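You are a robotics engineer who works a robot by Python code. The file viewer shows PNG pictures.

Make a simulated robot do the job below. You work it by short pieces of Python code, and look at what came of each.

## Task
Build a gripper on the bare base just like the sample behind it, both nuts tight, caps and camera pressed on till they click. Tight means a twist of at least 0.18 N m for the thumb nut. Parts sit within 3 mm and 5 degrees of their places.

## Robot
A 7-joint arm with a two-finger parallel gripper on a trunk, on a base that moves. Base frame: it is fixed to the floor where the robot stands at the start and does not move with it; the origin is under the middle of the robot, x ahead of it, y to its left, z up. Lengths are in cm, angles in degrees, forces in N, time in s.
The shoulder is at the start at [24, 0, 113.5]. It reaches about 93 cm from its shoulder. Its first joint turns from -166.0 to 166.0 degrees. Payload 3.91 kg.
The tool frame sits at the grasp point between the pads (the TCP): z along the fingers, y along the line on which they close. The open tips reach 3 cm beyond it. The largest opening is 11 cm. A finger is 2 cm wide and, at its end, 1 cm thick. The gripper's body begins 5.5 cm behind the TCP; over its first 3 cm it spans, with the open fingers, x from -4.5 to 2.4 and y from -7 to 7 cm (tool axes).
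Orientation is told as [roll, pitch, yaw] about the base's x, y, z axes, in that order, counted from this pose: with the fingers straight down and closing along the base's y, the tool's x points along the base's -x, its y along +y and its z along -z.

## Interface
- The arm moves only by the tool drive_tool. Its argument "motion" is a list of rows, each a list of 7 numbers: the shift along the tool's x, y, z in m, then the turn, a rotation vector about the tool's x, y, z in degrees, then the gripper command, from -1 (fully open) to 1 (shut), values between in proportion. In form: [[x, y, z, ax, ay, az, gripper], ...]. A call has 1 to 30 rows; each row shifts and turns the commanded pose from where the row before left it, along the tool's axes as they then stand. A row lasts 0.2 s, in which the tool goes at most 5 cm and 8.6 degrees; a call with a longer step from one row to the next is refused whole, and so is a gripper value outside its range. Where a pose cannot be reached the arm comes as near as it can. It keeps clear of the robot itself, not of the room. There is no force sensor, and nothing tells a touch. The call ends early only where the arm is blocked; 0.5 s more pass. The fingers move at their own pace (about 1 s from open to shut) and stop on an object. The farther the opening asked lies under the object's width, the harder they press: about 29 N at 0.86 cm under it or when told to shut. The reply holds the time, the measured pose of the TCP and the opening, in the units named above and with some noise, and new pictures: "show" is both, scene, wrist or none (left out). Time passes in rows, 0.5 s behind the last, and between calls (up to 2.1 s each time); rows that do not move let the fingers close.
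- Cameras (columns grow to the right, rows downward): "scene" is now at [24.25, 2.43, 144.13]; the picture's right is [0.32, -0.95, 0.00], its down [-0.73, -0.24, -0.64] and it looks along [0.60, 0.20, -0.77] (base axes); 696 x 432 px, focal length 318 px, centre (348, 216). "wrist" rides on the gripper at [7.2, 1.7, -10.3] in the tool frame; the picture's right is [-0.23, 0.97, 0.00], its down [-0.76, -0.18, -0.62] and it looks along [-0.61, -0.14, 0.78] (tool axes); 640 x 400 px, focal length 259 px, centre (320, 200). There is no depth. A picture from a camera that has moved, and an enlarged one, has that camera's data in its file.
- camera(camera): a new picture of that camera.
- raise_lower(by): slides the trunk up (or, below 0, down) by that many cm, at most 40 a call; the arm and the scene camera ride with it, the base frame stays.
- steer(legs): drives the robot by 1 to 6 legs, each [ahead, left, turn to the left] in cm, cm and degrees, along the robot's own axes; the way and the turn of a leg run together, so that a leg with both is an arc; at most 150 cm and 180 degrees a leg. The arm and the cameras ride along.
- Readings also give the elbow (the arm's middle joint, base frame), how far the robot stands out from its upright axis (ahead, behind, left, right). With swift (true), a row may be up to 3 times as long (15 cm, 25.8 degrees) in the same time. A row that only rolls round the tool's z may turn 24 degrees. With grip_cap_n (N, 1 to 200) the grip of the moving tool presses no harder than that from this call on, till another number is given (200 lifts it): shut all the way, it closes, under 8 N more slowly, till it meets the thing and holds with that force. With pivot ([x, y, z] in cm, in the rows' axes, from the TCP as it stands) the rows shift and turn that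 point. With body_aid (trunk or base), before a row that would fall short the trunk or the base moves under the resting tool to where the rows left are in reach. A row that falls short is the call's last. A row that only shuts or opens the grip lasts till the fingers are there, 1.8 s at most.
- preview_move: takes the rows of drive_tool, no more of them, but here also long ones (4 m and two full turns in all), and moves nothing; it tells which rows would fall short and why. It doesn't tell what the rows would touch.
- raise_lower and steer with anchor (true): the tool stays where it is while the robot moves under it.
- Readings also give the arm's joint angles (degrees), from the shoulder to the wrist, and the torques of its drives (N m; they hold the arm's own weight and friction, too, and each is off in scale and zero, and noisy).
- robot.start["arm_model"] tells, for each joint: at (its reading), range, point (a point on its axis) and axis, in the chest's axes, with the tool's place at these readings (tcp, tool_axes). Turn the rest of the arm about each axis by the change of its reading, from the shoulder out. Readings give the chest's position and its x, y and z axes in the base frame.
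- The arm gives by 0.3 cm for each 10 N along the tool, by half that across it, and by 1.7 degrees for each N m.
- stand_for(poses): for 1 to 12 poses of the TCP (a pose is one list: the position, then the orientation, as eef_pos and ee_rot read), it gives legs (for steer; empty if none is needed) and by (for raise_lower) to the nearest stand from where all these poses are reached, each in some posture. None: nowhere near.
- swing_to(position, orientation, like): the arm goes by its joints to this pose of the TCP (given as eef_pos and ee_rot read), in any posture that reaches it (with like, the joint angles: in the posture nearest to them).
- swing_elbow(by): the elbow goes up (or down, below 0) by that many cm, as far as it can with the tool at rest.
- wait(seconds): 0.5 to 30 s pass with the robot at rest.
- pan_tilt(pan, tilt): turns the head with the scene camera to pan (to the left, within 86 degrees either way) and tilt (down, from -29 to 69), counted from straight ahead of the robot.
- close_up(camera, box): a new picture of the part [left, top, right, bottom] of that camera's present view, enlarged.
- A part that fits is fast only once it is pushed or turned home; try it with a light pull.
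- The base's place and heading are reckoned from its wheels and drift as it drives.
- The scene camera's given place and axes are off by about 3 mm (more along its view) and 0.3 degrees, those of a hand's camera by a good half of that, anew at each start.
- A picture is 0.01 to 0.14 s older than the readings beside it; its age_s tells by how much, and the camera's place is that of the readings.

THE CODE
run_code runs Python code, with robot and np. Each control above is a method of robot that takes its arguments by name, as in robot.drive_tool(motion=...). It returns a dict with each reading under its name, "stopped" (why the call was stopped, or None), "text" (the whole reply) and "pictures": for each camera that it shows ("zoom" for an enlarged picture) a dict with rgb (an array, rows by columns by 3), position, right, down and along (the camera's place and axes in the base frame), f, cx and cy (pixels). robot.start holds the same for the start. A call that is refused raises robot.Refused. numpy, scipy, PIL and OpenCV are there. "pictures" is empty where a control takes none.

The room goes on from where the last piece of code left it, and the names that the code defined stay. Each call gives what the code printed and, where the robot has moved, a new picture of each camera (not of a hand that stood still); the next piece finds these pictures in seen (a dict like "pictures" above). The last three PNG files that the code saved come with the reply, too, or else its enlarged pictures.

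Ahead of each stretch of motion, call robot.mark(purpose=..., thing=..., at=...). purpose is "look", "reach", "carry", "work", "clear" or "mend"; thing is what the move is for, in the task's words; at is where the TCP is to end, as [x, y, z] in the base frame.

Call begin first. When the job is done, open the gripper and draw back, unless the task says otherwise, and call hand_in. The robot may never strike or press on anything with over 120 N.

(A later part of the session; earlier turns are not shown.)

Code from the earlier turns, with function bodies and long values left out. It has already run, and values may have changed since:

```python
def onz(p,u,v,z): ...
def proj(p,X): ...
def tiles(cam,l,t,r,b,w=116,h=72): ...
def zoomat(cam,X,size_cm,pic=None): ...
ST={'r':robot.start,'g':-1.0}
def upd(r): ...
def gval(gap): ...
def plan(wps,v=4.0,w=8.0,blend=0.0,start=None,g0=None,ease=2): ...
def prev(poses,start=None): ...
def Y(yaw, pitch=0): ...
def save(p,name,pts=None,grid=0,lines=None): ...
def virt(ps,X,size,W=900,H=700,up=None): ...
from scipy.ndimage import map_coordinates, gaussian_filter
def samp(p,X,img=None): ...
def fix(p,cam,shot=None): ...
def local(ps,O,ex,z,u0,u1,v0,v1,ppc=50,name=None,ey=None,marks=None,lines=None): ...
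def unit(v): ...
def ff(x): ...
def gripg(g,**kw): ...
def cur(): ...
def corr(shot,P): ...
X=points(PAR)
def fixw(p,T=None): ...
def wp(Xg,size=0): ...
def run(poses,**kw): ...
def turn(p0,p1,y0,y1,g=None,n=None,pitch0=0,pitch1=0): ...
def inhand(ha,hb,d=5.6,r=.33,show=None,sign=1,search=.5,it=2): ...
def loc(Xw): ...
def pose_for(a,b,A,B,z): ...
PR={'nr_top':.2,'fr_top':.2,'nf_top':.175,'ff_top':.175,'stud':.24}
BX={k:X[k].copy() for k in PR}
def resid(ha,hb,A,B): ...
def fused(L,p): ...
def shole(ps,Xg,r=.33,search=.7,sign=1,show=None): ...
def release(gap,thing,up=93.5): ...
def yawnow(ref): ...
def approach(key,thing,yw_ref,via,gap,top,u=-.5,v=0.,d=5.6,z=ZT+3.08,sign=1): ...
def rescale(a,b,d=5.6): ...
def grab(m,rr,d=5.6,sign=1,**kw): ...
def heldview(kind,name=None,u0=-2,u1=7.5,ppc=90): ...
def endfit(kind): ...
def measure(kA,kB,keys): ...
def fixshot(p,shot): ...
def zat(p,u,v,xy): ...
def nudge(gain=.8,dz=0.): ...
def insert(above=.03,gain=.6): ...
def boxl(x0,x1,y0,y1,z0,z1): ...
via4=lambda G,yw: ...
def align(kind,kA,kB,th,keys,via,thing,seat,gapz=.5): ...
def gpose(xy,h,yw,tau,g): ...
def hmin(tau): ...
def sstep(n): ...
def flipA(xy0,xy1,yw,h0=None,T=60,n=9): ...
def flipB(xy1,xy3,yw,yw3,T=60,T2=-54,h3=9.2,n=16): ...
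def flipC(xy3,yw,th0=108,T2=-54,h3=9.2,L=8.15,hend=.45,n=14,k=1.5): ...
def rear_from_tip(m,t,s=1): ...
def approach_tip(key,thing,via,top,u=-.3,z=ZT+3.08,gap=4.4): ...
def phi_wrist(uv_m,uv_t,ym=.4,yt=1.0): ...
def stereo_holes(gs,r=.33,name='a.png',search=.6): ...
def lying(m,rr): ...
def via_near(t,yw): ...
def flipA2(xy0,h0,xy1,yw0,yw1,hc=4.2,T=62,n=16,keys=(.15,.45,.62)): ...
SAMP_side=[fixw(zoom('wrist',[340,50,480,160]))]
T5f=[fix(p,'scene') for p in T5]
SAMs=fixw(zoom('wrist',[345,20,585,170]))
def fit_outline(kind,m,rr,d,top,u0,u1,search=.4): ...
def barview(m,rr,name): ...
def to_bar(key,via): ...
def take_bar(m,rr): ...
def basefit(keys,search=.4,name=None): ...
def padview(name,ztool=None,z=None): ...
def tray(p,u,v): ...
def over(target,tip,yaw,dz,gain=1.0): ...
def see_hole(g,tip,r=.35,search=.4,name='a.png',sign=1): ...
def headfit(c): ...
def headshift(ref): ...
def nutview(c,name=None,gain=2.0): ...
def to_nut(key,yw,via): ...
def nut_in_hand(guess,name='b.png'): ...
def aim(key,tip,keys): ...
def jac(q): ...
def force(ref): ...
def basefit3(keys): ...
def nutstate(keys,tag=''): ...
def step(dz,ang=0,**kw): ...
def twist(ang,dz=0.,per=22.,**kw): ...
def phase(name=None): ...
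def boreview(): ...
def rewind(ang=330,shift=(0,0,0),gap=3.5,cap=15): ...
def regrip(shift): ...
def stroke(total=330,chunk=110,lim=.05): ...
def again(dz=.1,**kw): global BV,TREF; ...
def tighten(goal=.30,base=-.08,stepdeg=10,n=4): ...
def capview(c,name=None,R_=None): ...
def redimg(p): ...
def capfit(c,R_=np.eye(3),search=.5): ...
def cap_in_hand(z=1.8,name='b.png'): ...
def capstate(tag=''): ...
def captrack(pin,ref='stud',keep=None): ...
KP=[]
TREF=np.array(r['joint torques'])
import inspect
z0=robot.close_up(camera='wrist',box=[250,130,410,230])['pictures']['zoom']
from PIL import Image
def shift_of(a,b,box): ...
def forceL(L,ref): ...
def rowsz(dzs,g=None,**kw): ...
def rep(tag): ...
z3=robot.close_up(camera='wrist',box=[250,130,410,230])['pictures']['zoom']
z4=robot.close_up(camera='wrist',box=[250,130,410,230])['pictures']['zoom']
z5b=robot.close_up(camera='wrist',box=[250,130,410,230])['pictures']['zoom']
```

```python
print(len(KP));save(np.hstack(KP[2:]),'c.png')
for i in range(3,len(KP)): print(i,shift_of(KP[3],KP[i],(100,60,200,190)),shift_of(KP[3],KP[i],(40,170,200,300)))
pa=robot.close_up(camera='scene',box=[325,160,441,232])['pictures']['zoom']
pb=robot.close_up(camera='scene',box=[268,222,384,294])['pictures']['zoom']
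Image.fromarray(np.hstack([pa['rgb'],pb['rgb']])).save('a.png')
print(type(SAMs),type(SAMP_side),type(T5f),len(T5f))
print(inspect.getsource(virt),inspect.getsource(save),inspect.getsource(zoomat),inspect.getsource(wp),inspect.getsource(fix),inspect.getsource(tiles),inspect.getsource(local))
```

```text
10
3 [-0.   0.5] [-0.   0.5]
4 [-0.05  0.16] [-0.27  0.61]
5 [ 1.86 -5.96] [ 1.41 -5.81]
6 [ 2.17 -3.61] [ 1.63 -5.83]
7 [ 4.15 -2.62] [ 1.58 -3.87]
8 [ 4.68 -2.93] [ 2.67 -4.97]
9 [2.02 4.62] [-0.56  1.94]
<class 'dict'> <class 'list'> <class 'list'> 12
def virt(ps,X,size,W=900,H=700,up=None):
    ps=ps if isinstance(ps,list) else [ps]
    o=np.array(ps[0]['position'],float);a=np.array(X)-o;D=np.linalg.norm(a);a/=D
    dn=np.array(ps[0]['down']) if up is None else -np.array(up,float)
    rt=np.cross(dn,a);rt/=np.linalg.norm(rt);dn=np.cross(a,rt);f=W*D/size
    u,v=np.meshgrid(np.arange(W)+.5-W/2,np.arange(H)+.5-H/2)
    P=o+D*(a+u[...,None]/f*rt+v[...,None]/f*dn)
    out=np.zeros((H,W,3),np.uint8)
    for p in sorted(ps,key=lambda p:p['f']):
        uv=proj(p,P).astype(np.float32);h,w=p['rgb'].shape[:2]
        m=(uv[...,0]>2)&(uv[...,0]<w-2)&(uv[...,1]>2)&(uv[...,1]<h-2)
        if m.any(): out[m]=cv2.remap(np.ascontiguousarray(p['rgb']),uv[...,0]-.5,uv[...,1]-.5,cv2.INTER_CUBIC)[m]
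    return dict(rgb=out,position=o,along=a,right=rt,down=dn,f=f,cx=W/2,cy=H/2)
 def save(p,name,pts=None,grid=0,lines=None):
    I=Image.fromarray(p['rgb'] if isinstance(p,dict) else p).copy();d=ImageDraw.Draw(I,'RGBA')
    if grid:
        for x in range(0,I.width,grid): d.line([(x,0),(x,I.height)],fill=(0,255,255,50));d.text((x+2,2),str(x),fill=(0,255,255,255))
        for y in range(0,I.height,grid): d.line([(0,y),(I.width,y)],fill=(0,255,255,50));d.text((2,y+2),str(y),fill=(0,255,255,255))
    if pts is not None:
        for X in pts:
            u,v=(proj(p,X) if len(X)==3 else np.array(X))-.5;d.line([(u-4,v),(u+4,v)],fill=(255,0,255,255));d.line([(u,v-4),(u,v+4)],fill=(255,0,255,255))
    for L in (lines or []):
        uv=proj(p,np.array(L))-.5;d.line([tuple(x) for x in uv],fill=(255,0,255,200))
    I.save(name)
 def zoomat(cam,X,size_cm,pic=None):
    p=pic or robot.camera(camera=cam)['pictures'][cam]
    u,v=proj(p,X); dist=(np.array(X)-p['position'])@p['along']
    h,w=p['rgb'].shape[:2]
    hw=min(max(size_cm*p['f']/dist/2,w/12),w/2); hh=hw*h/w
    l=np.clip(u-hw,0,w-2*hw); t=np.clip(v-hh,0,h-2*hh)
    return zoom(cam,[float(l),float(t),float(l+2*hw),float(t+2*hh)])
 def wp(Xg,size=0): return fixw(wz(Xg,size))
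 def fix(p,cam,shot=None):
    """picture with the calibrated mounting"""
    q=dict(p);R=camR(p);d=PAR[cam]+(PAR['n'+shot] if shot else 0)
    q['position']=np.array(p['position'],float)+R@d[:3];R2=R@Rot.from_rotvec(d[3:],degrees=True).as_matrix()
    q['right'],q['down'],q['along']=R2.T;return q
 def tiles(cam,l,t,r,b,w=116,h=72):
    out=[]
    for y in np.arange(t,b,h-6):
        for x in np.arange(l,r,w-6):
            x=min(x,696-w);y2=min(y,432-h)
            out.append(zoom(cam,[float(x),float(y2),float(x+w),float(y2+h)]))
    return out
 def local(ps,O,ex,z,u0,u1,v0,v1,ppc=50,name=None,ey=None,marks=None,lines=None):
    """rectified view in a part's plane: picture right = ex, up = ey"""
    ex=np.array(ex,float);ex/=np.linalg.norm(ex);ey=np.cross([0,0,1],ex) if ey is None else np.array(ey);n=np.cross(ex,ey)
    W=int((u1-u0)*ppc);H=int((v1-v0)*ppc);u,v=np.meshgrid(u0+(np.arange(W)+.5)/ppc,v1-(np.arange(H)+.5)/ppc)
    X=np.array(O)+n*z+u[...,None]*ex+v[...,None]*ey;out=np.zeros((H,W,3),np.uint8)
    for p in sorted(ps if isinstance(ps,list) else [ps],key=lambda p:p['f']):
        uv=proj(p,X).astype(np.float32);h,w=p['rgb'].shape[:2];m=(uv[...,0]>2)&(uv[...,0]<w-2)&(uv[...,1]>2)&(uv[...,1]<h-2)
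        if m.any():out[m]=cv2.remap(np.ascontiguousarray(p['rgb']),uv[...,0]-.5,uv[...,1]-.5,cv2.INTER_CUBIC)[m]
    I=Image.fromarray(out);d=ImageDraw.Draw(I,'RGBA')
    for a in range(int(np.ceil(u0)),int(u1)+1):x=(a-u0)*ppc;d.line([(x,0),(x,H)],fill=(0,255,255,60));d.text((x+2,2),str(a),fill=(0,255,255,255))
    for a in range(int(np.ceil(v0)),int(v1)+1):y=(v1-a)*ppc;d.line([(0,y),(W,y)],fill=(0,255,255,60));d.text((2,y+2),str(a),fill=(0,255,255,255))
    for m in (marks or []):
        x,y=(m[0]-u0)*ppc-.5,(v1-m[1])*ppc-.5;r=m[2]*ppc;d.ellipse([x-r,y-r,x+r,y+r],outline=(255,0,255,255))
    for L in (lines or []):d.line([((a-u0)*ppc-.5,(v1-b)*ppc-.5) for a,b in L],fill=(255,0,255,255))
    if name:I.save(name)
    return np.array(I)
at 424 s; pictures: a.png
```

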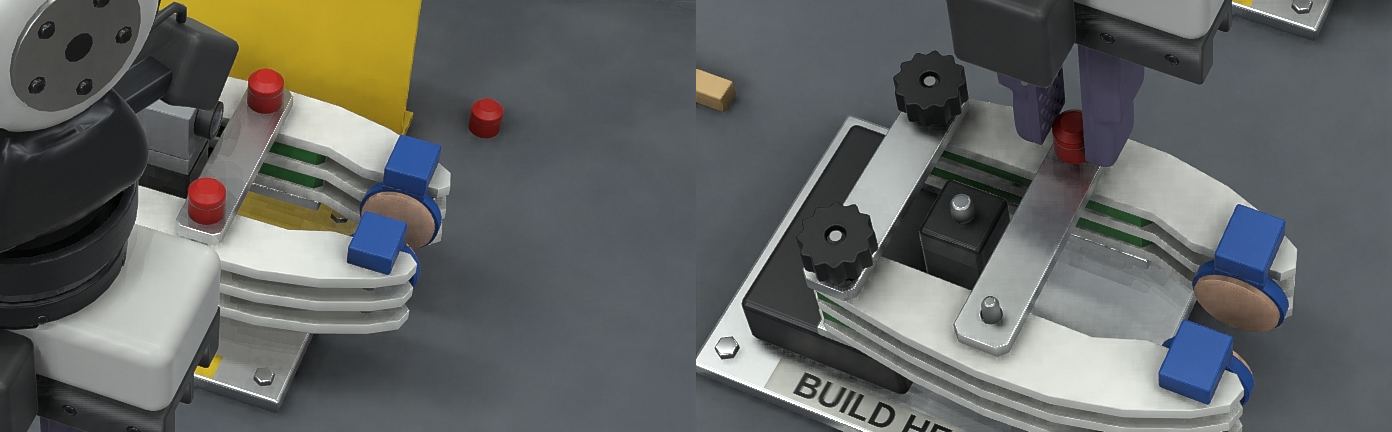

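```python
p0,R=cur();robot.mark(purpose='mend',thing='red cap, far pin',at=[70.9,20.02,91.95])
rowsz([0,-.4,-.4,0,.4,.35,.25,.15,0],grip_cap_n=200);rep('set')
g=gval(2.2)
robot.mark(purpose='reach',thing='red cap, fingertips on its top',at=[70.9,20.02,93.2])
r=upd(robot.drive_tool(motion=[[0,0,0,0,0,0,g],[0,0,-.005,0,0,0,g],[0,0,-.006,0,0,0,g],[0,0,-.003,0,0,0,g],[0,0,0,0,0,0,g]]));ST['g']=g;cur();rep('above')
z6=robot.close_up(camera='wrist',box=[250,110,410,210])['pictures']['zoom']
pb=robot.close_up(camera='scene',box=[268,222,384,294])['pictures']['zoom']
Image.fromarray(z6['rgb']).save('a.png');Image.fromarray(pb['rgb']).save('b.png')
```

```text
set t 425.6 eef [70.92, 20.02, 91.88] fused [70.92 20.   91.9 ] F [-0.9 -0.2  1.9] gap 1.41 None
above t 427.0 eef [71.02, 20.13, 93.35] fused [70.91 20.07 93.32] F [-0.3 -0.1  0.7] gap 2.21 None
at 427 s; pictures: scene, wrist, a.png, b.png
```

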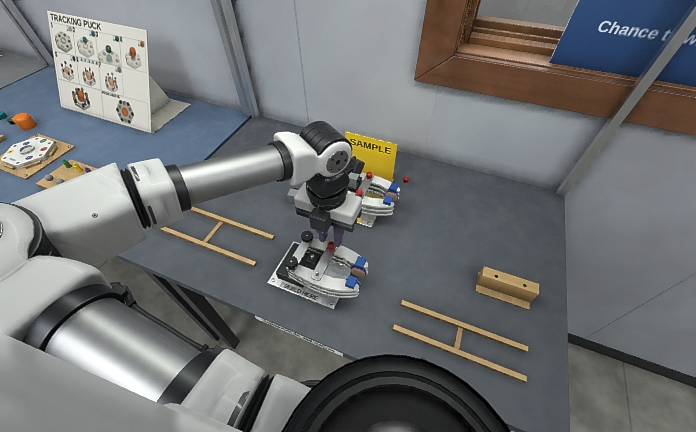

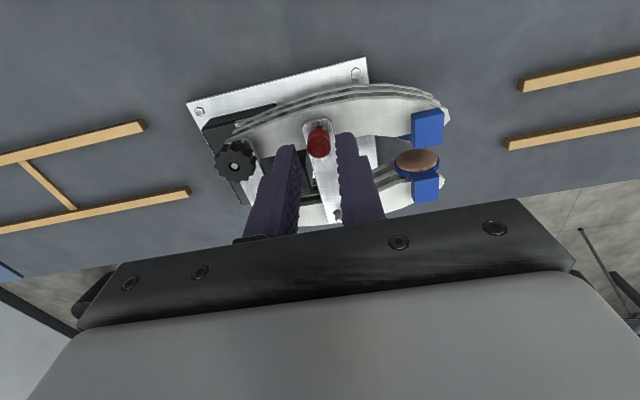

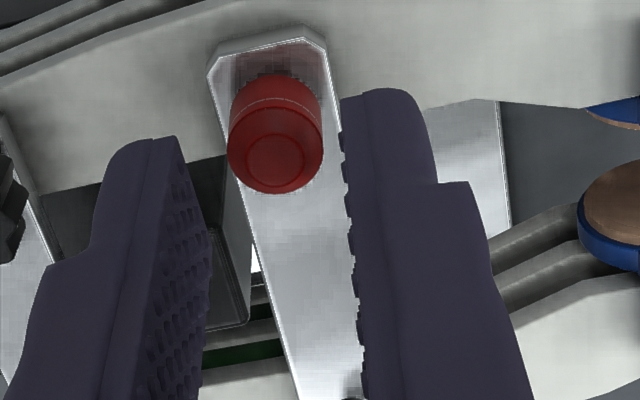

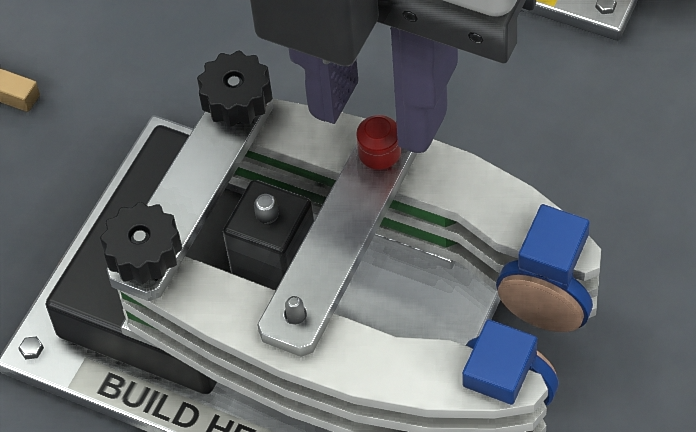

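```python
Sb_=fix(zoomat('scene',BX['ff_top'],0),'scene');Wb_=wp(BX['ff_top'],0)
SCAP=fix(zoomat('scene',[89,21,89],0),'scene')
print(BX['ff_top'],BX['nf_top'],PR)
v1=virt(Sb_,BX['ff_top'],5,600,600);v2=virt(Wb_,BX['ff_top'],5,600,600)
c_=onz(SCAP,*[0,0],88.0) if False else None
pn=fix(pa,'scene');cn=onz(pn,(207,200),88.8) if len(inspect.signature(onz).parameters)==3 else None
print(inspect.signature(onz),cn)
v3=virt(fix(zoomat('scene',cn,0),'scene'),cn,5,600,600)
v4=virt(fix(zoomat('scene',BX['nf_top'],0),'scene'),BX['nf_top'],5,600,600)
save(np.vstack([np.hstack([v1['rgb'],v2['rgb']]),np.hstack([v3['rgb'],v4['rgb']])]),'a.png',grid=50)
```

```text
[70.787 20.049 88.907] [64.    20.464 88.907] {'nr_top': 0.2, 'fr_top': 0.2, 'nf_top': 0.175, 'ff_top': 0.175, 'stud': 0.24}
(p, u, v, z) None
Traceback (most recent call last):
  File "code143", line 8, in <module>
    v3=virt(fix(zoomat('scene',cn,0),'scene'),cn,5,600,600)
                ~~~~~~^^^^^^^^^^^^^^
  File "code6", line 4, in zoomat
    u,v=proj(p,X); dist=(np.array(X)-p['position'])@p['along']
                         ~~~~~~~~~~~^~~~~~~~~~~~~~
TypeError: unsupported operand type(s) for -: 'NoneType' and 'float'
at 427 s; pictures: 1670_zoom.png, 1671_zoom.png, 1673_zoom.png
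```

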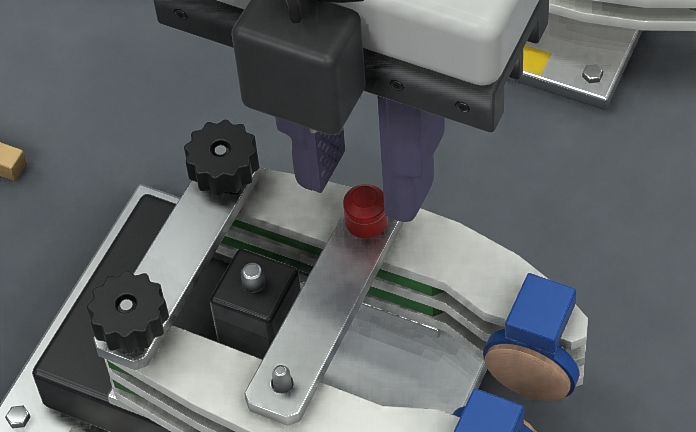

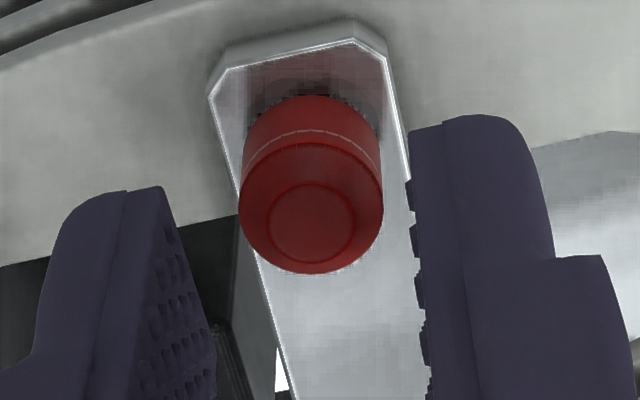

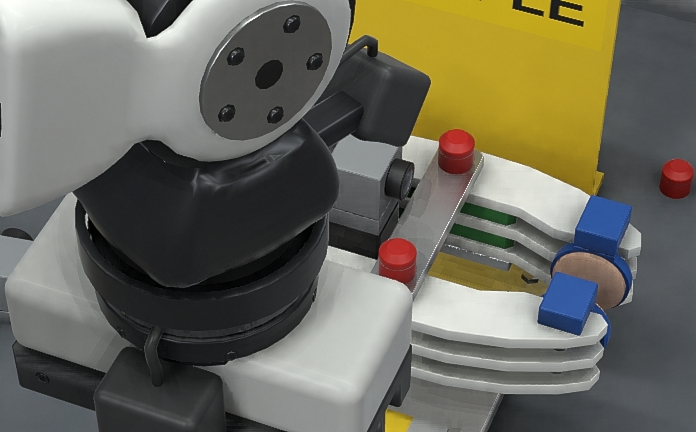

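```python
pn=fix(pa,'scene');cn=onz(pn,207,205,88.0);print(cn)
ex=unit(BX['ff_top']-BX['nf_top']);
Sn_=fix(zoomat('scene',BX['nf_top'],0),'scene')
def outl(c,r=.735): return (c[0],c[1],r)
A1_=local(Sn_,[*BX['nf_top'][:2],88.0],ex,0,-2,3,-2,2,ppc=110,marks=[(0,0,.735),(0,0,.25)])
A2_=local(pn,[cn[0],cn[1],88.0],ex,0,-2,3,-2,2,ppc=110)
A3_=local(Sb_,[*BX['ff_top'][:2],88.0],ex,0,-2,3,-2,2,ppc=110,marks=[(0,0,.735)])
A4_=local(Wb_,[*BX['ff_top'][:2],88.0],ex,0,-3,2,-2,2,ppc=110,marks=[(0,0,.735)])
save(np.vstack([np.hstack([A1_,A2_]),np.hstack([A3_,A4_])]),'a.png')
```

```text
[87.401 19.108 88.   ]
at 427 s; pictures: a.png
```

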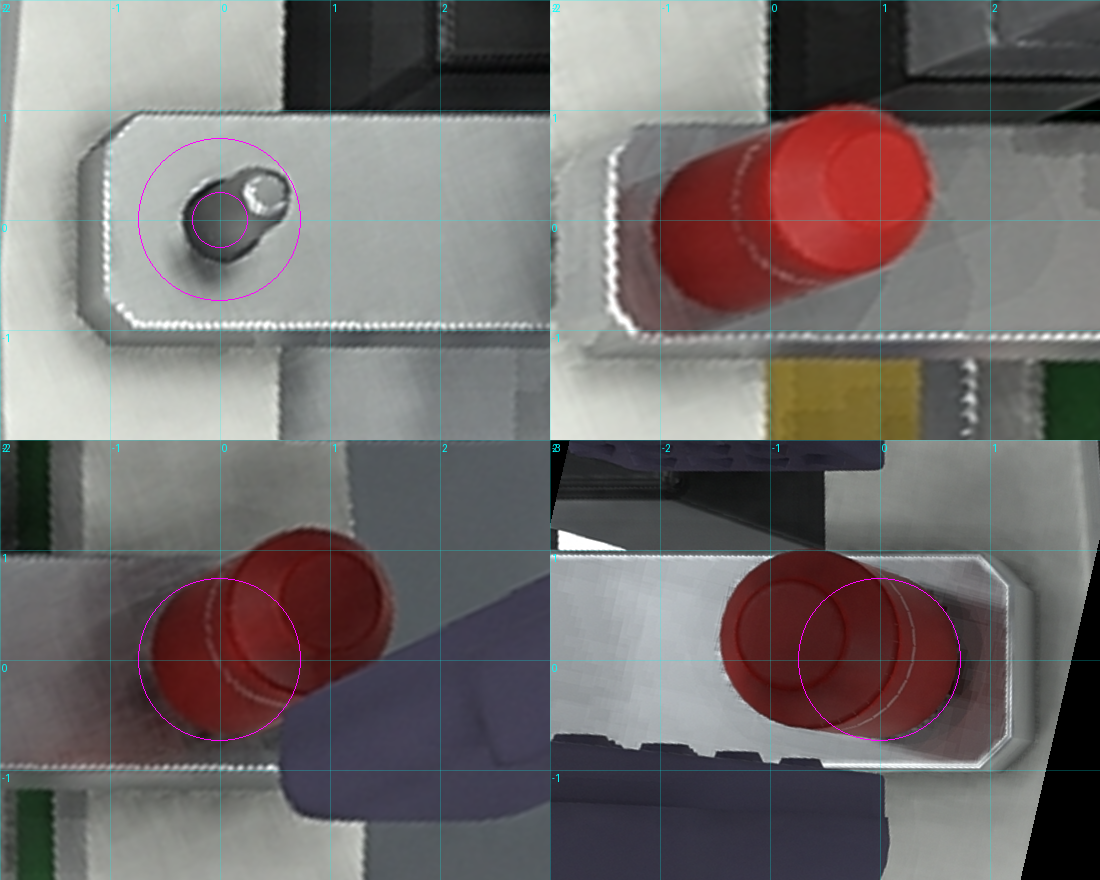

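```python
from scipy.ndimage import gaussian_filter1d as gf1
def capedges(pin,keep=None,name=None):
    c=np.array([*BX[pin][:2],88.0]);ex=unit((BX['ff_top']-BX['nf_top'])*[1,1,0]);ey=np.cross([0,0,1],ex)
    S=fix(zoomat('scene',(BX['ff_top']+BX['nf_top'])/2,0),'scene');W=wp(BX[pin],0)
    us=np.arange(-1.6,1.6,.005)
    def prof(p,c,img,v0,v1,r=None,sg=1):
        vs=np.linspace(v0,v1,13);du=0*vs if r is None else sg*(np.sqrt(r*r-vs**2)-r)
        Q=c+(us[:,None]+du[None,:])[...,None]*ex+vs[None,:,None]*ey;return samp(p,Q,img).mean(-1)
    def gray(p): return p['rgb'].astype(np.float32).mean(-1)
    def peak(y,a,b): m=(us>a)&(us<b);return us[m][np.argmax(y[m])]
    cn=np.array([*BX['nf_top'][:2],88.0]);cf=np.array([*BX['ff_top'][:2],88.0])
    s_ref=peak(gf1(prof(S,cn,gray(S),-.5,.5),4),-1.35,-.85)
    s_cap=peak(gf1(prof(S,c,redimg(S),-.3,.2,.735,-1),5,order=1),-1.0,-.3)
    w_cap=peak(-gf1(prof(W,c,redimg(W),-.25,.25,.735,1),4,order=1),.4,1.0)
    w_ref=peak(gf1(prof(W,c,gray(W),-.5,.5),3),.95,1.4) if pin=='ff_top' else np.nan
    if keep is not None: keep.append(np.vstack([local(S,c,ex,0,-1.5,1.5,-1.3,1.3,ppc=90),local(W,c,ex,0,-1.5,1.5,-1.3,1.3,ppc=90)]))
    return np.round([s_cap-s_ref,w_ref-w_cap,s_ref,w_ref],3)
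KQ=[];print('rest',capedges('ff_top',KQ),capedges('ff_top'))
TREF=np.array(ST['r']['joint torques'])
gripg(1.0)
robot.mark(purpose='work',thing='red cap, press it on',at=[70.9,20.05,92.5])
rowsz([.3,.25,0]);rep('touch');print(capedges('ff_top',KQ))
for i in range(6):
    rowsz([.35,0]);rep('press');print(capedges('ff_top',KQ))
    if force(TREF)[2]>33: break
save(np.hstack([KQ[0],KQ[1],KQ[3],KQ[-2],KQ[-1]]),'a.png')
```

```text
rest [ 0.355  0.45  -1.02   1.17 ] [ 0.355  0.45  -1.02   1.17 ]
t 427.8 tcp [70.92 20.07 93.32] gap 0.0 None
touch t 428.5 eef [70.89, 20.03, 92.71] fused [70.91 20.02 92.71] F [-0.9  0.1  1. ] gap 0.0 None
[ 0.355  0.455 -1.015  1.195]
press t 429.0 eef [70.92, 20.06, 92.57] fused [70.91 20.05 92.59] F [-0.8  0.4  5.3] gap 0.0 None
[ 0.35   0.45  -1.015  1.18 ]
press t 429.5 eef [70.93, 20.14, 92.6] fused [70.95 20.03 92.52] F [-0.4  0.1  9.1] gap 0.0 None
[ 0.315  0.39  -1.01   1.215]
press t 430.0 eef [70.92, 20.14, 92.6] fused [70.92 20.04 92.55] F [-2.3  0.7 21.5] gap 0.0 None
[ 0.315  0.39  -1.015  1.17 ]
press t 430.5 eef [70.91, 20.13, 92.59] fused [70.89 20.04 92.55] F [-1.4  1.2 26.6] gap 0.0 None
[ 0.315  0.39  -1.02   1.145]
press t 431.0 eef [70.91, 20.12, 92.59] fused [70.9  20.02 92.55] F [-2.1  1.2 32.9] gap 0.0 None
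[ 0.315  0.39  -1.02   1.15 ]
press t 431.5 eef [70.91, 20.13, 92.58] fused [70.9  19.97 92.54] F [-4.2  1.5 45.2] gap 0.0 None
[ 0.315  0.4   -1.015  1.165]
at 432 s; pictures: scene, wrist, a.png
```

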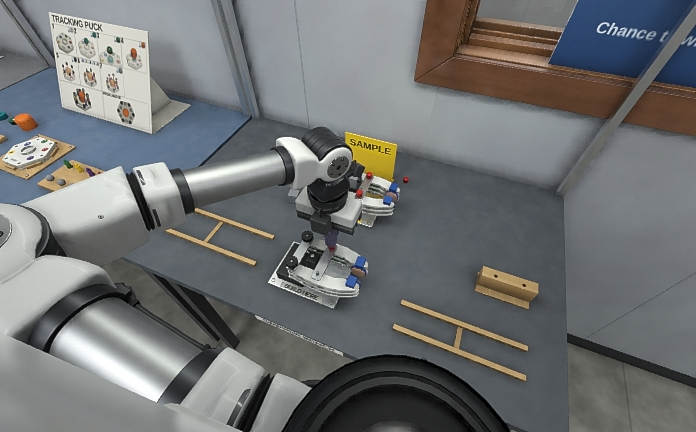

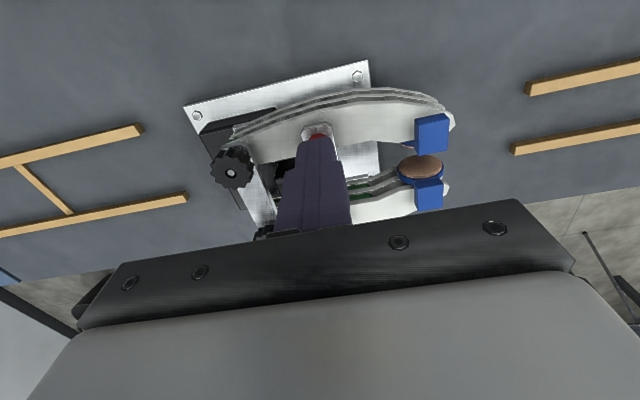

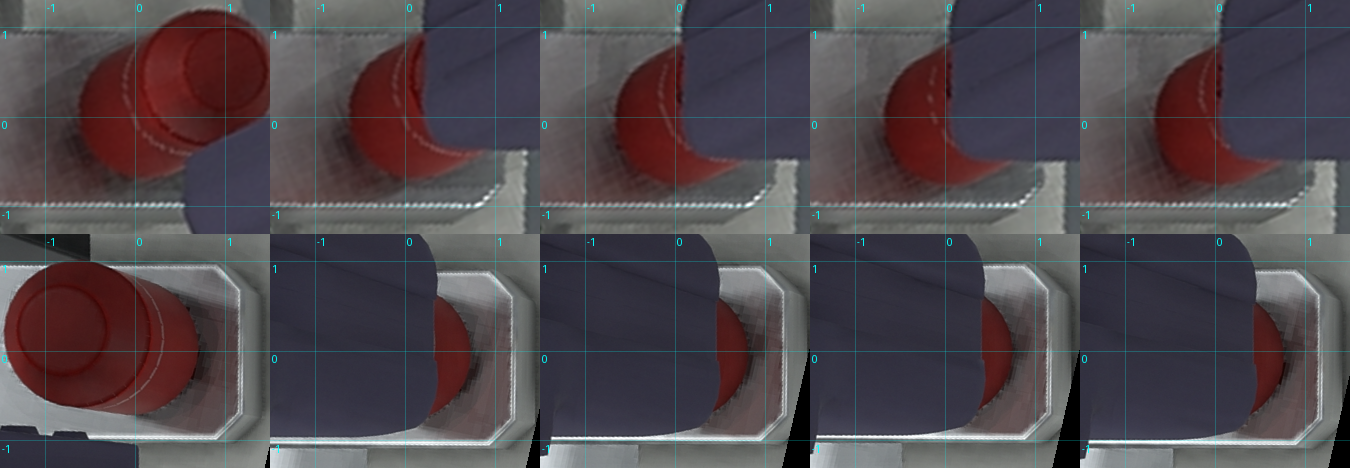

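```python
robot.mark(purpose='clear',thing='red cap',at=[70.9,20.05,93.2])
rowsz([-.7,-.7,-.7,-.5,0]);rep('off');print(capedges('ff_top',KQ))
save(np.hstack([KQ[0],KQ[-2],KQ[-1]]),'a.png')
```

```text
off t 432.7 eef [70.8, 20.06, 93.24] fused [70.8  20.   93.29] F [ 0.1 -0.   0.1] gap 0.0 None
[ 0.32   0.395 -1.015  1.065]
at 433 s; pictures: scene, wrist, a.png
```

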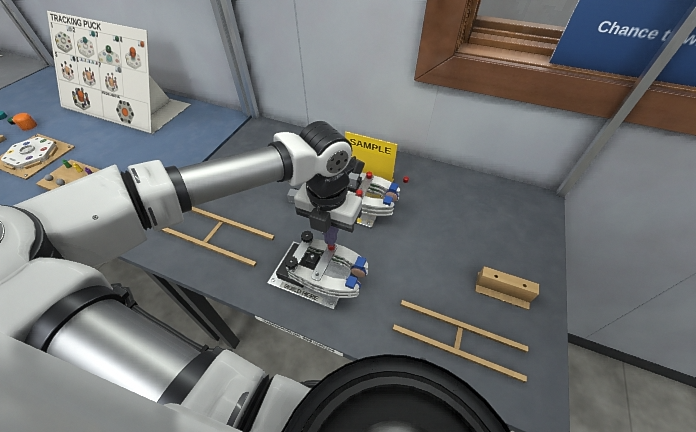

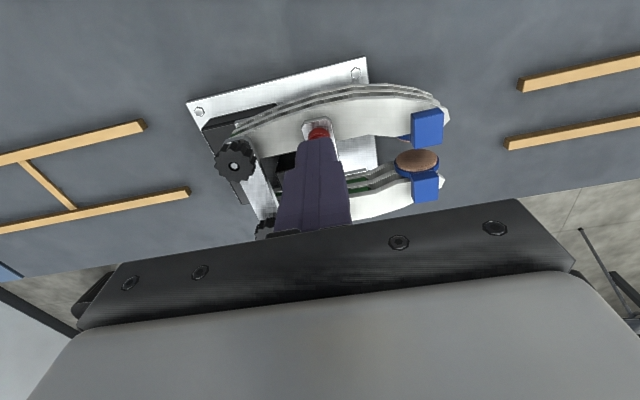

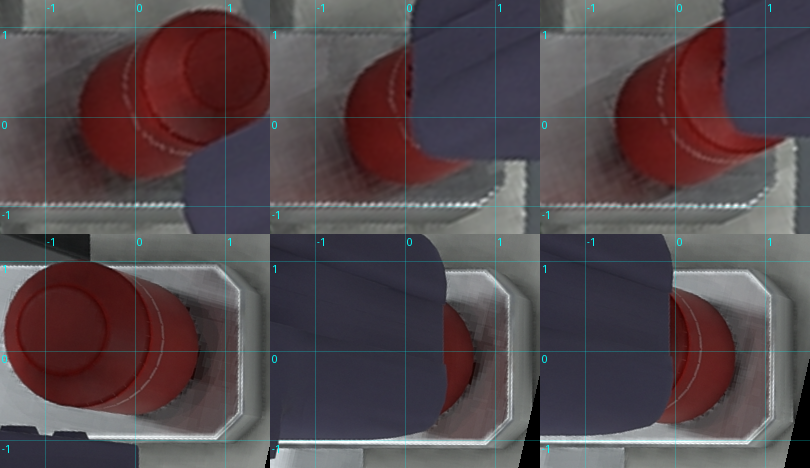

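```python
robot.mark(purpose='work',thing='red cap, light pull',at=[70.85,20.03,92.1])
g=gval(2.1)
r=upd(robot.drive_tool(motion=[[0,0,0,0,0,0,g],[0,0,.005,0,0,0,g],[0,0,.007,0,0,0,g],[0,0,.004,0,0,0,g],[0,0,0,0,0,0,g]]));ST['g']=g;cur();rep('around');print(capedges('ff_top',KQ))
gripg(1.0,grip_cap_n=1);rep('gripped');print(capedges('ff_top',KQ))
rowsz([-.15,-.15,-.15,0]);rep('pulled');print(capedges('ff_top',KQ))
save(np.hstack([KQ[0],KQ[-3],KQ[-2],KQ[-1]]),'a.png')
```

```text
around t 434.4 eef [70.8, 20.1, 91.74] fused [70.77 20.08 91.68] F [-0.6  0.2  1.1] gap 2.1 None
[ 0.29   0.055 -1.025  1.055]
t 436.2 tcp [70.78 20.03 91.72] gap 1.47 None
gripped t 436.2 eef [70.8, 20.05, 91.76] fused [70.78 20.03 91.72] F [ 0.  -0.1 -0.1] gap 1.47 None
[ 0.285  0.06  -1.015  1.06 ]
pulled t 437.2 eef [70.88, 20.03, 92.05] fused [70.82 20.01 92.02] F [-0.2 -0.3 -4.1] gap 1.49 None
[ 0.29   0.405 -1.025  1.095]
at 437 s; pictures: scene, wrist, a.png
```

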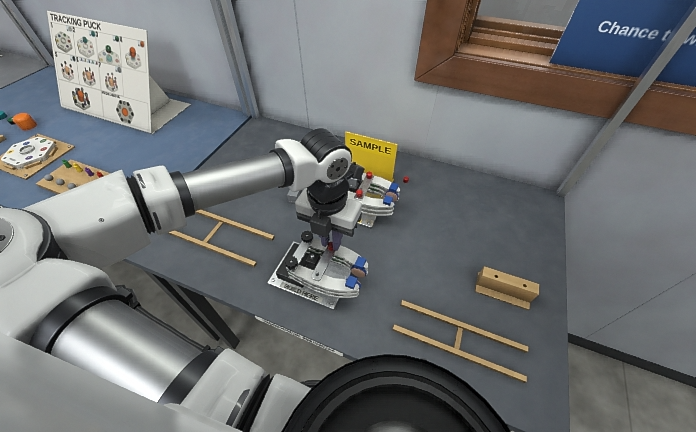

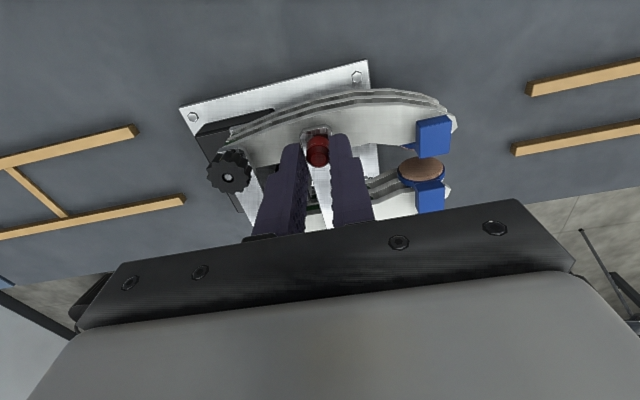

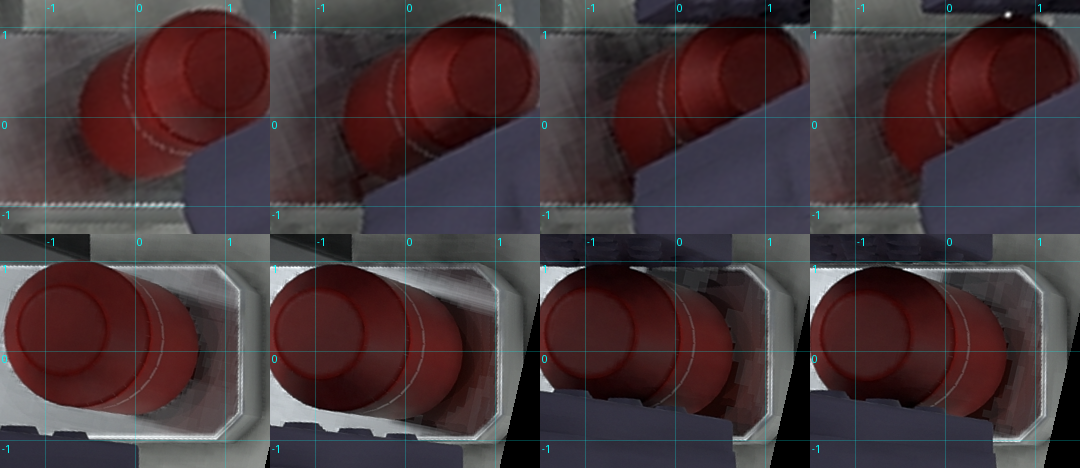

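```python
robot.mark(purpose='clear',thing='red cap',at=[70.85,20.03,92.2])
gripg(gval(3.0),grip_cap_n=200);rep('open');print(capedges('ff_top',KQ))
SC2=fix(zoomat('scene',[102,13,85],0),'scene');save(SC2,'a.png',grid=50)
SG=fix(zoomat('scene',[102,16,92],0),'scene');save(SG,'b.png',grid=50)
t,R=ST['T'];HG=fix(zoomat('scene',t+[0,0,7],0),'scene')
def toolbox(t,R,x0,x1,y0,y1,z0,z1):
    L=[]
    for z in(z0,z1): L.append([t+R@np.array(c) for c in [(x0,y0,z),(x1,y0,z),(x1,y1,z),(x0,y1,z),(x0,y0,z)]])
    for c in [(x0,y0),(x1,y0),(x1,y1),(x0,y1)]: L.append([t+R@np.array([*c,z0]),t+R@np.array([*c,z1])])
    return L
save(HG,'c.png',grid=50,lines=toolbox(t,R,-4.5,2.4,-5.4,5.4,-5.5,-10.7))
print(X['C2'])
```

```text
t 438.0 tcp [70.8  20.05 92.22] gap 3.0 None
open t 438.0 eef [70.89, 20.02, 92.35] fused [70.8  20.05 92.22] F [-0.1  0.   0.1] gap 3.0 None
[ 0.3    0.055 -1.025  1.055]
[103.55  10.25  81.6 ]
at 438 s; pictures: scene, wrist, a.png, b.png, c.png
```

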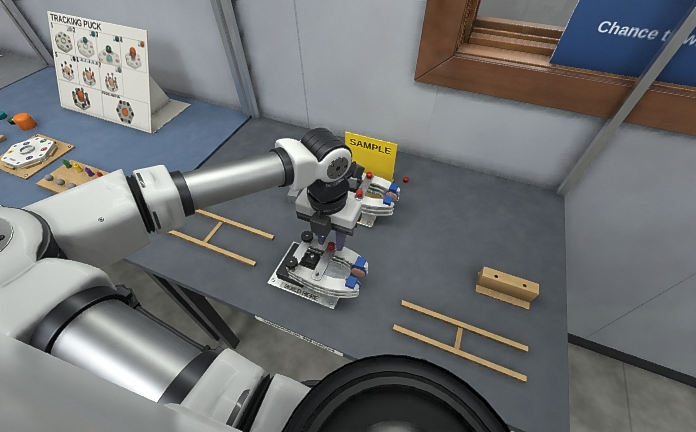

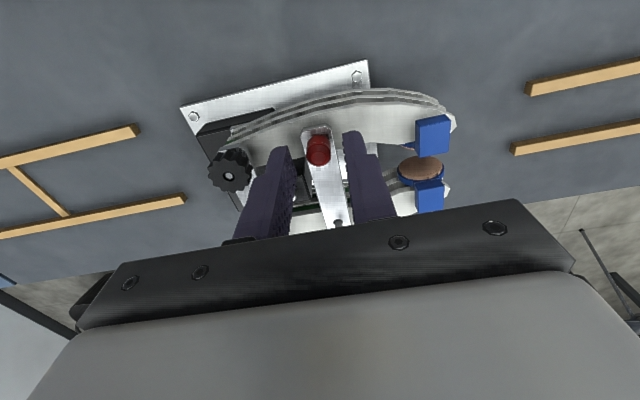

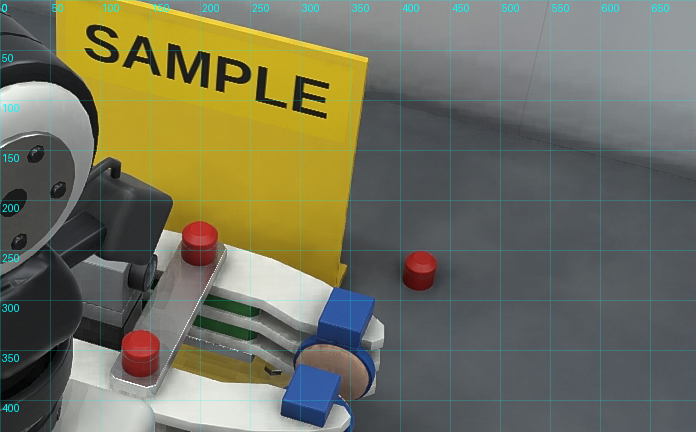

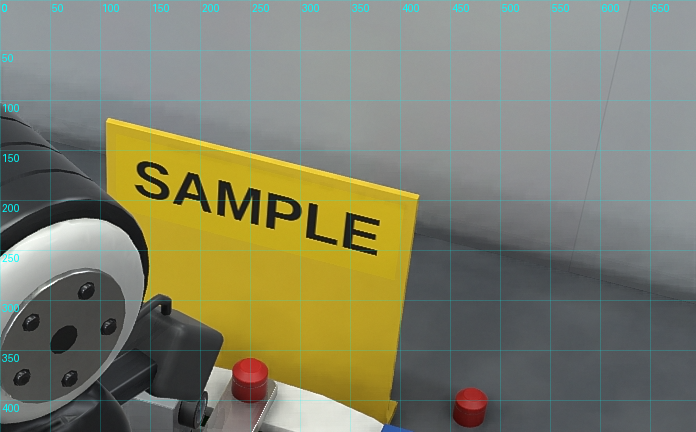

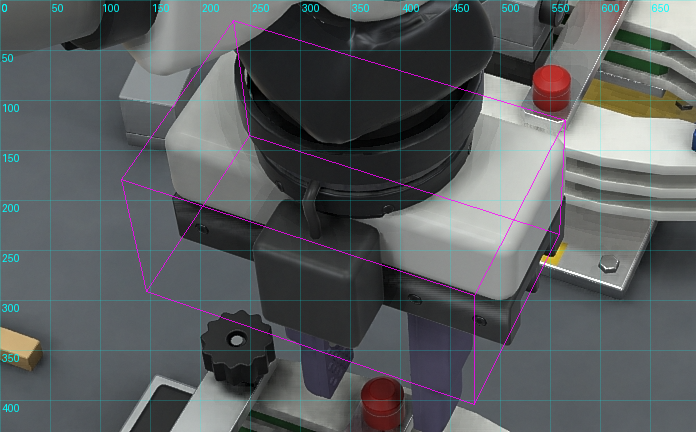

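```python
b_=onz(SC2,338,287,80.2);print('sign foot',b_)
o=np.array(SC2['position'])
for z in (93.5,94,94.5,95): print(z,onz(SC2,367,61,z).round(2))
print('cap',onz(SC2,421,257.5,81.47),onz(SC2,419,279,80.0))
```

```text
sign foot [101.81   13.708  80.2  ]
93.5 [101.63  13.86  93.5 ]
94 [100.99  13.77  94.  ]
94.5 [100.34  13.68  94.5 ]
95 [99.7  13.59 95.  ]
cap [103.673  10.312  81.47 ] [103.777  10.223  80.   ]
at 438 s; pictures: none, as the robot has not moved
```

```python
C2=np.array([103.72,10.27,80.0]);Rg=Y(90,-15);TIP=np.array([0,0,3.05])
tg2=C2+[0,.08,.48]-Rg@TIP;zt=Rg[:,2];print(tg2,zt)
p0,R=cur();g=gval(3.0)
wps=[(p0+[0,0,2.2],R,g,2.0),([76,17.8,96],Y(163,-2),g),([96,8.5,95.5],Y(105,-13),g),(tg2-zt*9,Rg,g),(tg2-zt*3.6,Rg,g,2.5)]
ps=plan(wps,v=4.2,w=8,blend=.6);r=prev(ps)
```

```text
[103.72    9.561  83.426] [ 0.     0.259 -0.966]
17 every row is in reach
at 438 s; pictures: scene, wrist
```

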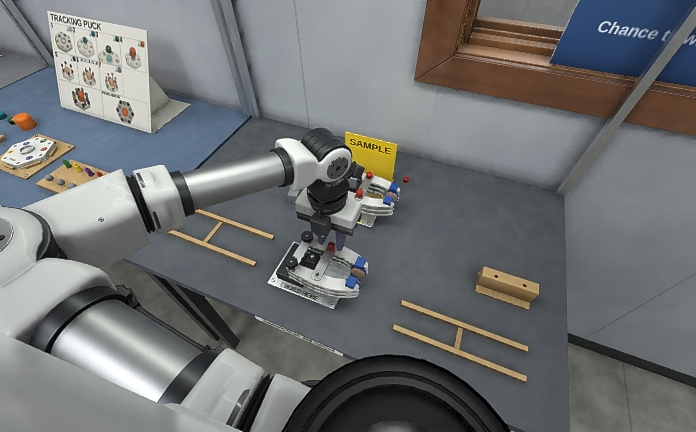

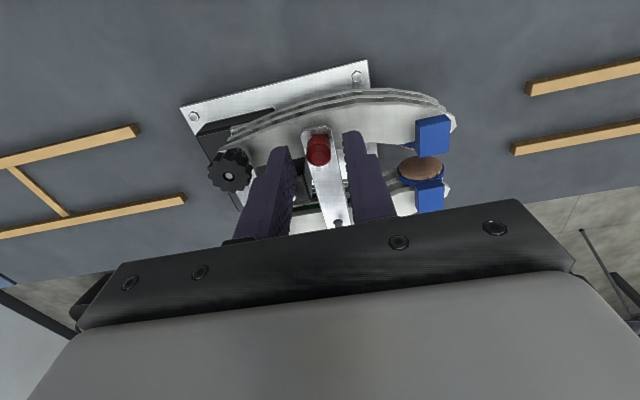

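```python
def boxpts(x0,x1,y0,y1,z0,z1,n=6): return np.stack(np.meshgrid(np.linspace(x0,x1,n),np.linspace(y0,y1,n+3),np.linspace(z0,z1,n)),-1).reshape(-1,3)
def handpts(gap): return np.vstack([boxpts(-1,1,-gap/2-1.6,gap/2+1.6,-5.5,3.05),boxpts(-2.6,2.6,-5.6,5.6,-11.5,-5.5),boxpts(-4.5,-2.4,-1.9,1.9,-10,-5.5),boxpts(5.5,11,-1.5,5,-14,-8),boxpts(-4.5,4.5,-4.5,4.5,-22,-11.5)])
OB={'sign':([101,13.7,80],[103,28,94.2]),'sample':([84.5,9.5,80],[97.5,30,89.8]),'samplecam':([88,19,80],[93,24.5,91]),'build':([61,11,80],[74,31,89.7])}
def clear(poses,gap,ob=OB):
    H=handpts(gap);out={}
    for k,(lo,hi) in ob.items():
        d=[np.linalg.norm(np.maximum(np.maximum(np.array(lo)-(p+H@R.T),(p+H@R.T)-np.array(hi)),0),axis=1).min() for p,R,_ in poses];out[k]=np.round(d,1)
    return out
cl=clear(ps+[(tg2,Rg,0)],3.0)
for k in cl: print(k,cl[k])
if min(cl['sign'].min(),cl['sample'].min(),cl['samplecam'].min())>.9 and cl['build'][3:].min()>.8:
    robot.mark(purpose='reach',thing='second red cap',at=list(map(float,tg2)))
    run(ps)
    W=wp(C2+[0,0,1],0);th=np.linspace(0,2*np.pi,40);E=np.stack([np.cos(th),np.sin(th),0*th],1)
    save(W,'a.png',lines=[C2+E*.735,C2+[0,0,1.19]+E*.735,C2+[0,0,1.47]+E*.45])
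    save(zoomat('scene',[103,10,88],25),'b.png')
```

```text
sign [20.1 20.  18.6 16.5 14.5 13.1 12.6 10.6  8.7  6.6  4.6  3.2  4.   4.4  3.1  2.3  2.1  1.2]
sample [11.1 12.   9.9  7.2  4.8  3.1  2.9  2.7  2.6  2.6  2.5  2.   0.9  2.6  3.1  3.1  3.   0.6]
samplecam [11.4 12.2 12.4 10.2  7.4  4.9  3.7  3.5  4.7  6.1  8.2  9.8 10.9 12.  11.9 11.  10.8  9.8]
build [ 0.   1.2  2.4  3.1  4.   5.7  7.7  9.9 12.2 14.7 17.3 20.3 23.4 24.9 24.8 24.5 24.4 24.1]
at 438 s; pictures: none, as the robot has not moved
```

```python
p0,R=cur()
wps=[(p0+[0,0,2.2],R,g,2.0),([76,17.8,96],Y(163,-2),g),([98,8,96],Y(102,-13),g),(tg2-zt*9.5,Rg,g),(tg2-zt*3.6,Rg,g,2.5)]
ps=plan(wps,v=4.2,w=8,blend=.6);cl=clear(ps,3.0);print({k:v[2:].min() for k,v in cl.items()})
if min(cl['sign'].min(),cl['sample'].min(),cl['samplecam'].min())>1.5:
    robot.mark(purpose='reach',thing='second red cap',at=list(map(float,tg2)))
    run(ps)
    W=wp(C2+[0,0,1],0);th=np.linspace(0,2*np.pi,40);E=np.stack([np.cos(th),np.sin(th),0*th],1)
    save(W,'a.png',lines=[C2+E*.735,C2+[0,0,1.19]+E*.735,C2+[0,0,1.47]+E*.45])
    save(zoomat('scene',[103,10,88],25),'b.png')
```

```text
{'sign': np.float64(2.1), 'sample': np.float64(1.6), 'samplecam': np.float64(3.5), 'build': np.float64(2.4)}
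t 441.8 tcp [103.69   8.6   86.9 ] rpy [ -0.03 -14.87  90.15] err [-0.03 -0.03 -0.01] [-0.01  0.13 -0.15] gap 3.0 q [-27.3, 91.6, 105.6, 54.1, 92.9, 85.0, 62.5] stop None
at 442 s; pictures: scene, wrist, a.png, b.png
```

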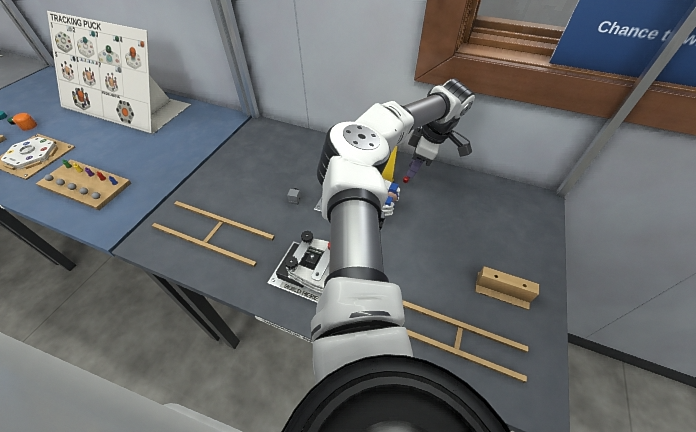

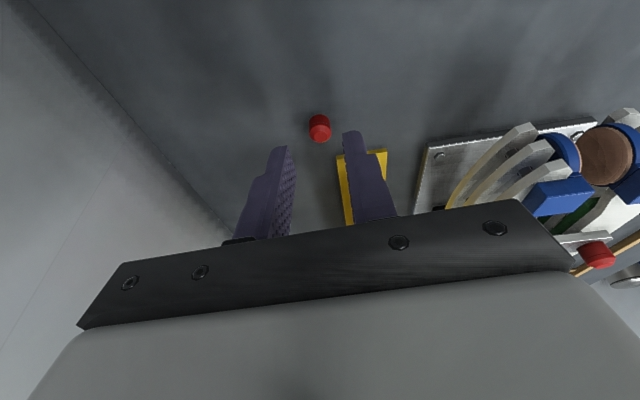

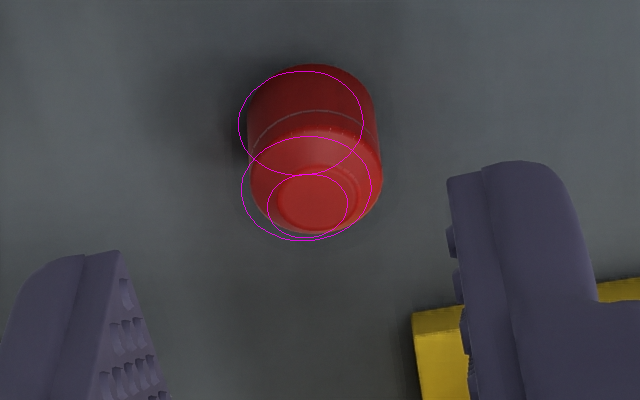

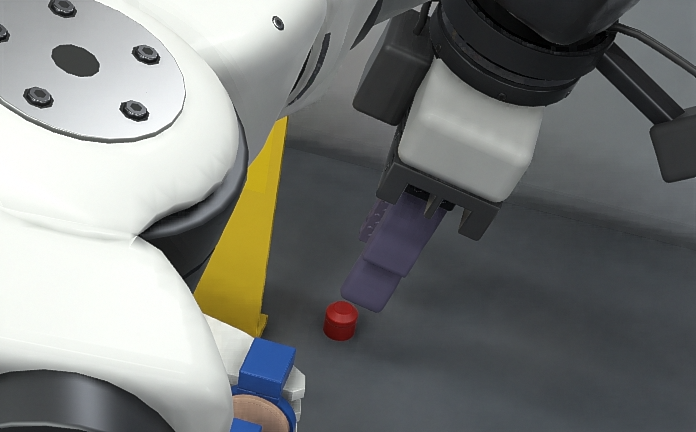

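```python
from scipy.spatial import ConvexHull
from scipy.optimize import minimize
th=np.linspace(0,2*np.pi,60,endpoint=False);E60=np.stack([np.cos(th),np.sin(th),0*th],1)
CAPM=np.vstack([E60*.745,E60*.745+[0,0,1.19],E60*.46+[0,0,1.47]])
def capsil(p,c,Rc=np.eye(3)):
    uv=proj(p,c+CAPM@Rc.T);h=uv[ConvexHull(uv).vertices];h=np.vstack([h,h[:1]]);s=np.r_[0,np.cumsum(np.linalg.norm(np.diff(h,axis=0),axis=1))]
    t_=np.linspace(0,s[-1],120,endpoint=False);q=np.stack([np.interp(t_,s,h[:,i]) for i in (0,1)],1);d=np.roll(q,-1,0)-np.roll(q,1,0);n=np.stack([d[:,1],-d[:,0]],1);n/=np.linalg.norm(n,axis=1)[:,None]
    if ((q-q.mean(0))*n).sum()<0:n=-n
    return q,n
def capscore(p,img,c,Rc=np.eye(3),w=2.):
    q,n=capsil(p,c,Rc);f=lambda a:map_coordinates(img,[a[:,1]-.5,a[:,0]-.5],order=1,mode='nearest')
    return (f(q-n*w)-f(q+n*w)).mean()
def capfit2(ps,c,free=(0,1),Rc=np.eye(3)):
    ims=[redimg(p) for p in ps];c=np.array(c,float)
    for w in (10,4,2):
        def cost(x):
            cc=c.copy();cc[list(free)]+=x;return -sum(capscore(p,im,cc,Rc,w*p['f']/1556*15/np.linalg.norm(c-p['position'])+.7) for p,im in zip(ps,ims))
        o=minimize(cost,np.zeros(len(free)),method='Nelder-Mead',options=dict(initial_simplex=np.vstack([np.zeros(len(free)),np.eye(len(free))*.02*w]),xatol=.003,fatol=.02));c[list(free)]+=o.x
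    return c,round(-o.fun,1)
c2,sc=capfit2([W],C2);print('wrist',c2,sc)
S=fix(zoomat('scene',C2,0),'scene');print('scene',capfit2([S],C2),'both',capfit2([W,S],c2,(0,1,2)))
CUBE2=fix(zoomat('scene',[86,36.5,82],0),'scene');save(CUBE2,'c.png',grid=50)
tg2=c2+[0,.08,.48]-Rg@TIP
if np.linalg.norm(c2-C2)<.4:
    run(plan([(tg2-zt*1.6,Rg,None,1.6),(tg2,Rg,None,1.0)],ease=1.5,blend=.3))
    W=wp(c2+[0,0,1],0);c2b,sc=capfit2([W],c2);print(c2b,sc,loc(c2b))
    save(W,'a.png',lines=[c2b+E60*.745,c2b+[0,0,1.19]+E60*.745]);save(zoomat('scene',[103,10,85],18),'b.png')
```

```text
wrist [103.588  10.194  80.   ] 87.4
scene (array([103.707,  10.244,  80.   ]), np.float64(59.8)) both (array([103.588,  10.18 ,  80.027]), np.float64(128.9))
t 443.1 tcp [103.62   9.55  83.36] rpy [ -0.07 -14.85  90.11] err [ 0.03  0.06 -0.07] [ 0.04  0.15 -0.11] gap 3.0 q [-27.3, 88.7, 107.0, 52.6, 94.2, 82.2, 63.1] stop None
[103.611  10.194  80.   ] 89.0 [0.233 0.015 3.411]
at 443 s; pictures: scene, wrist, c.png, a.png, b.png
```

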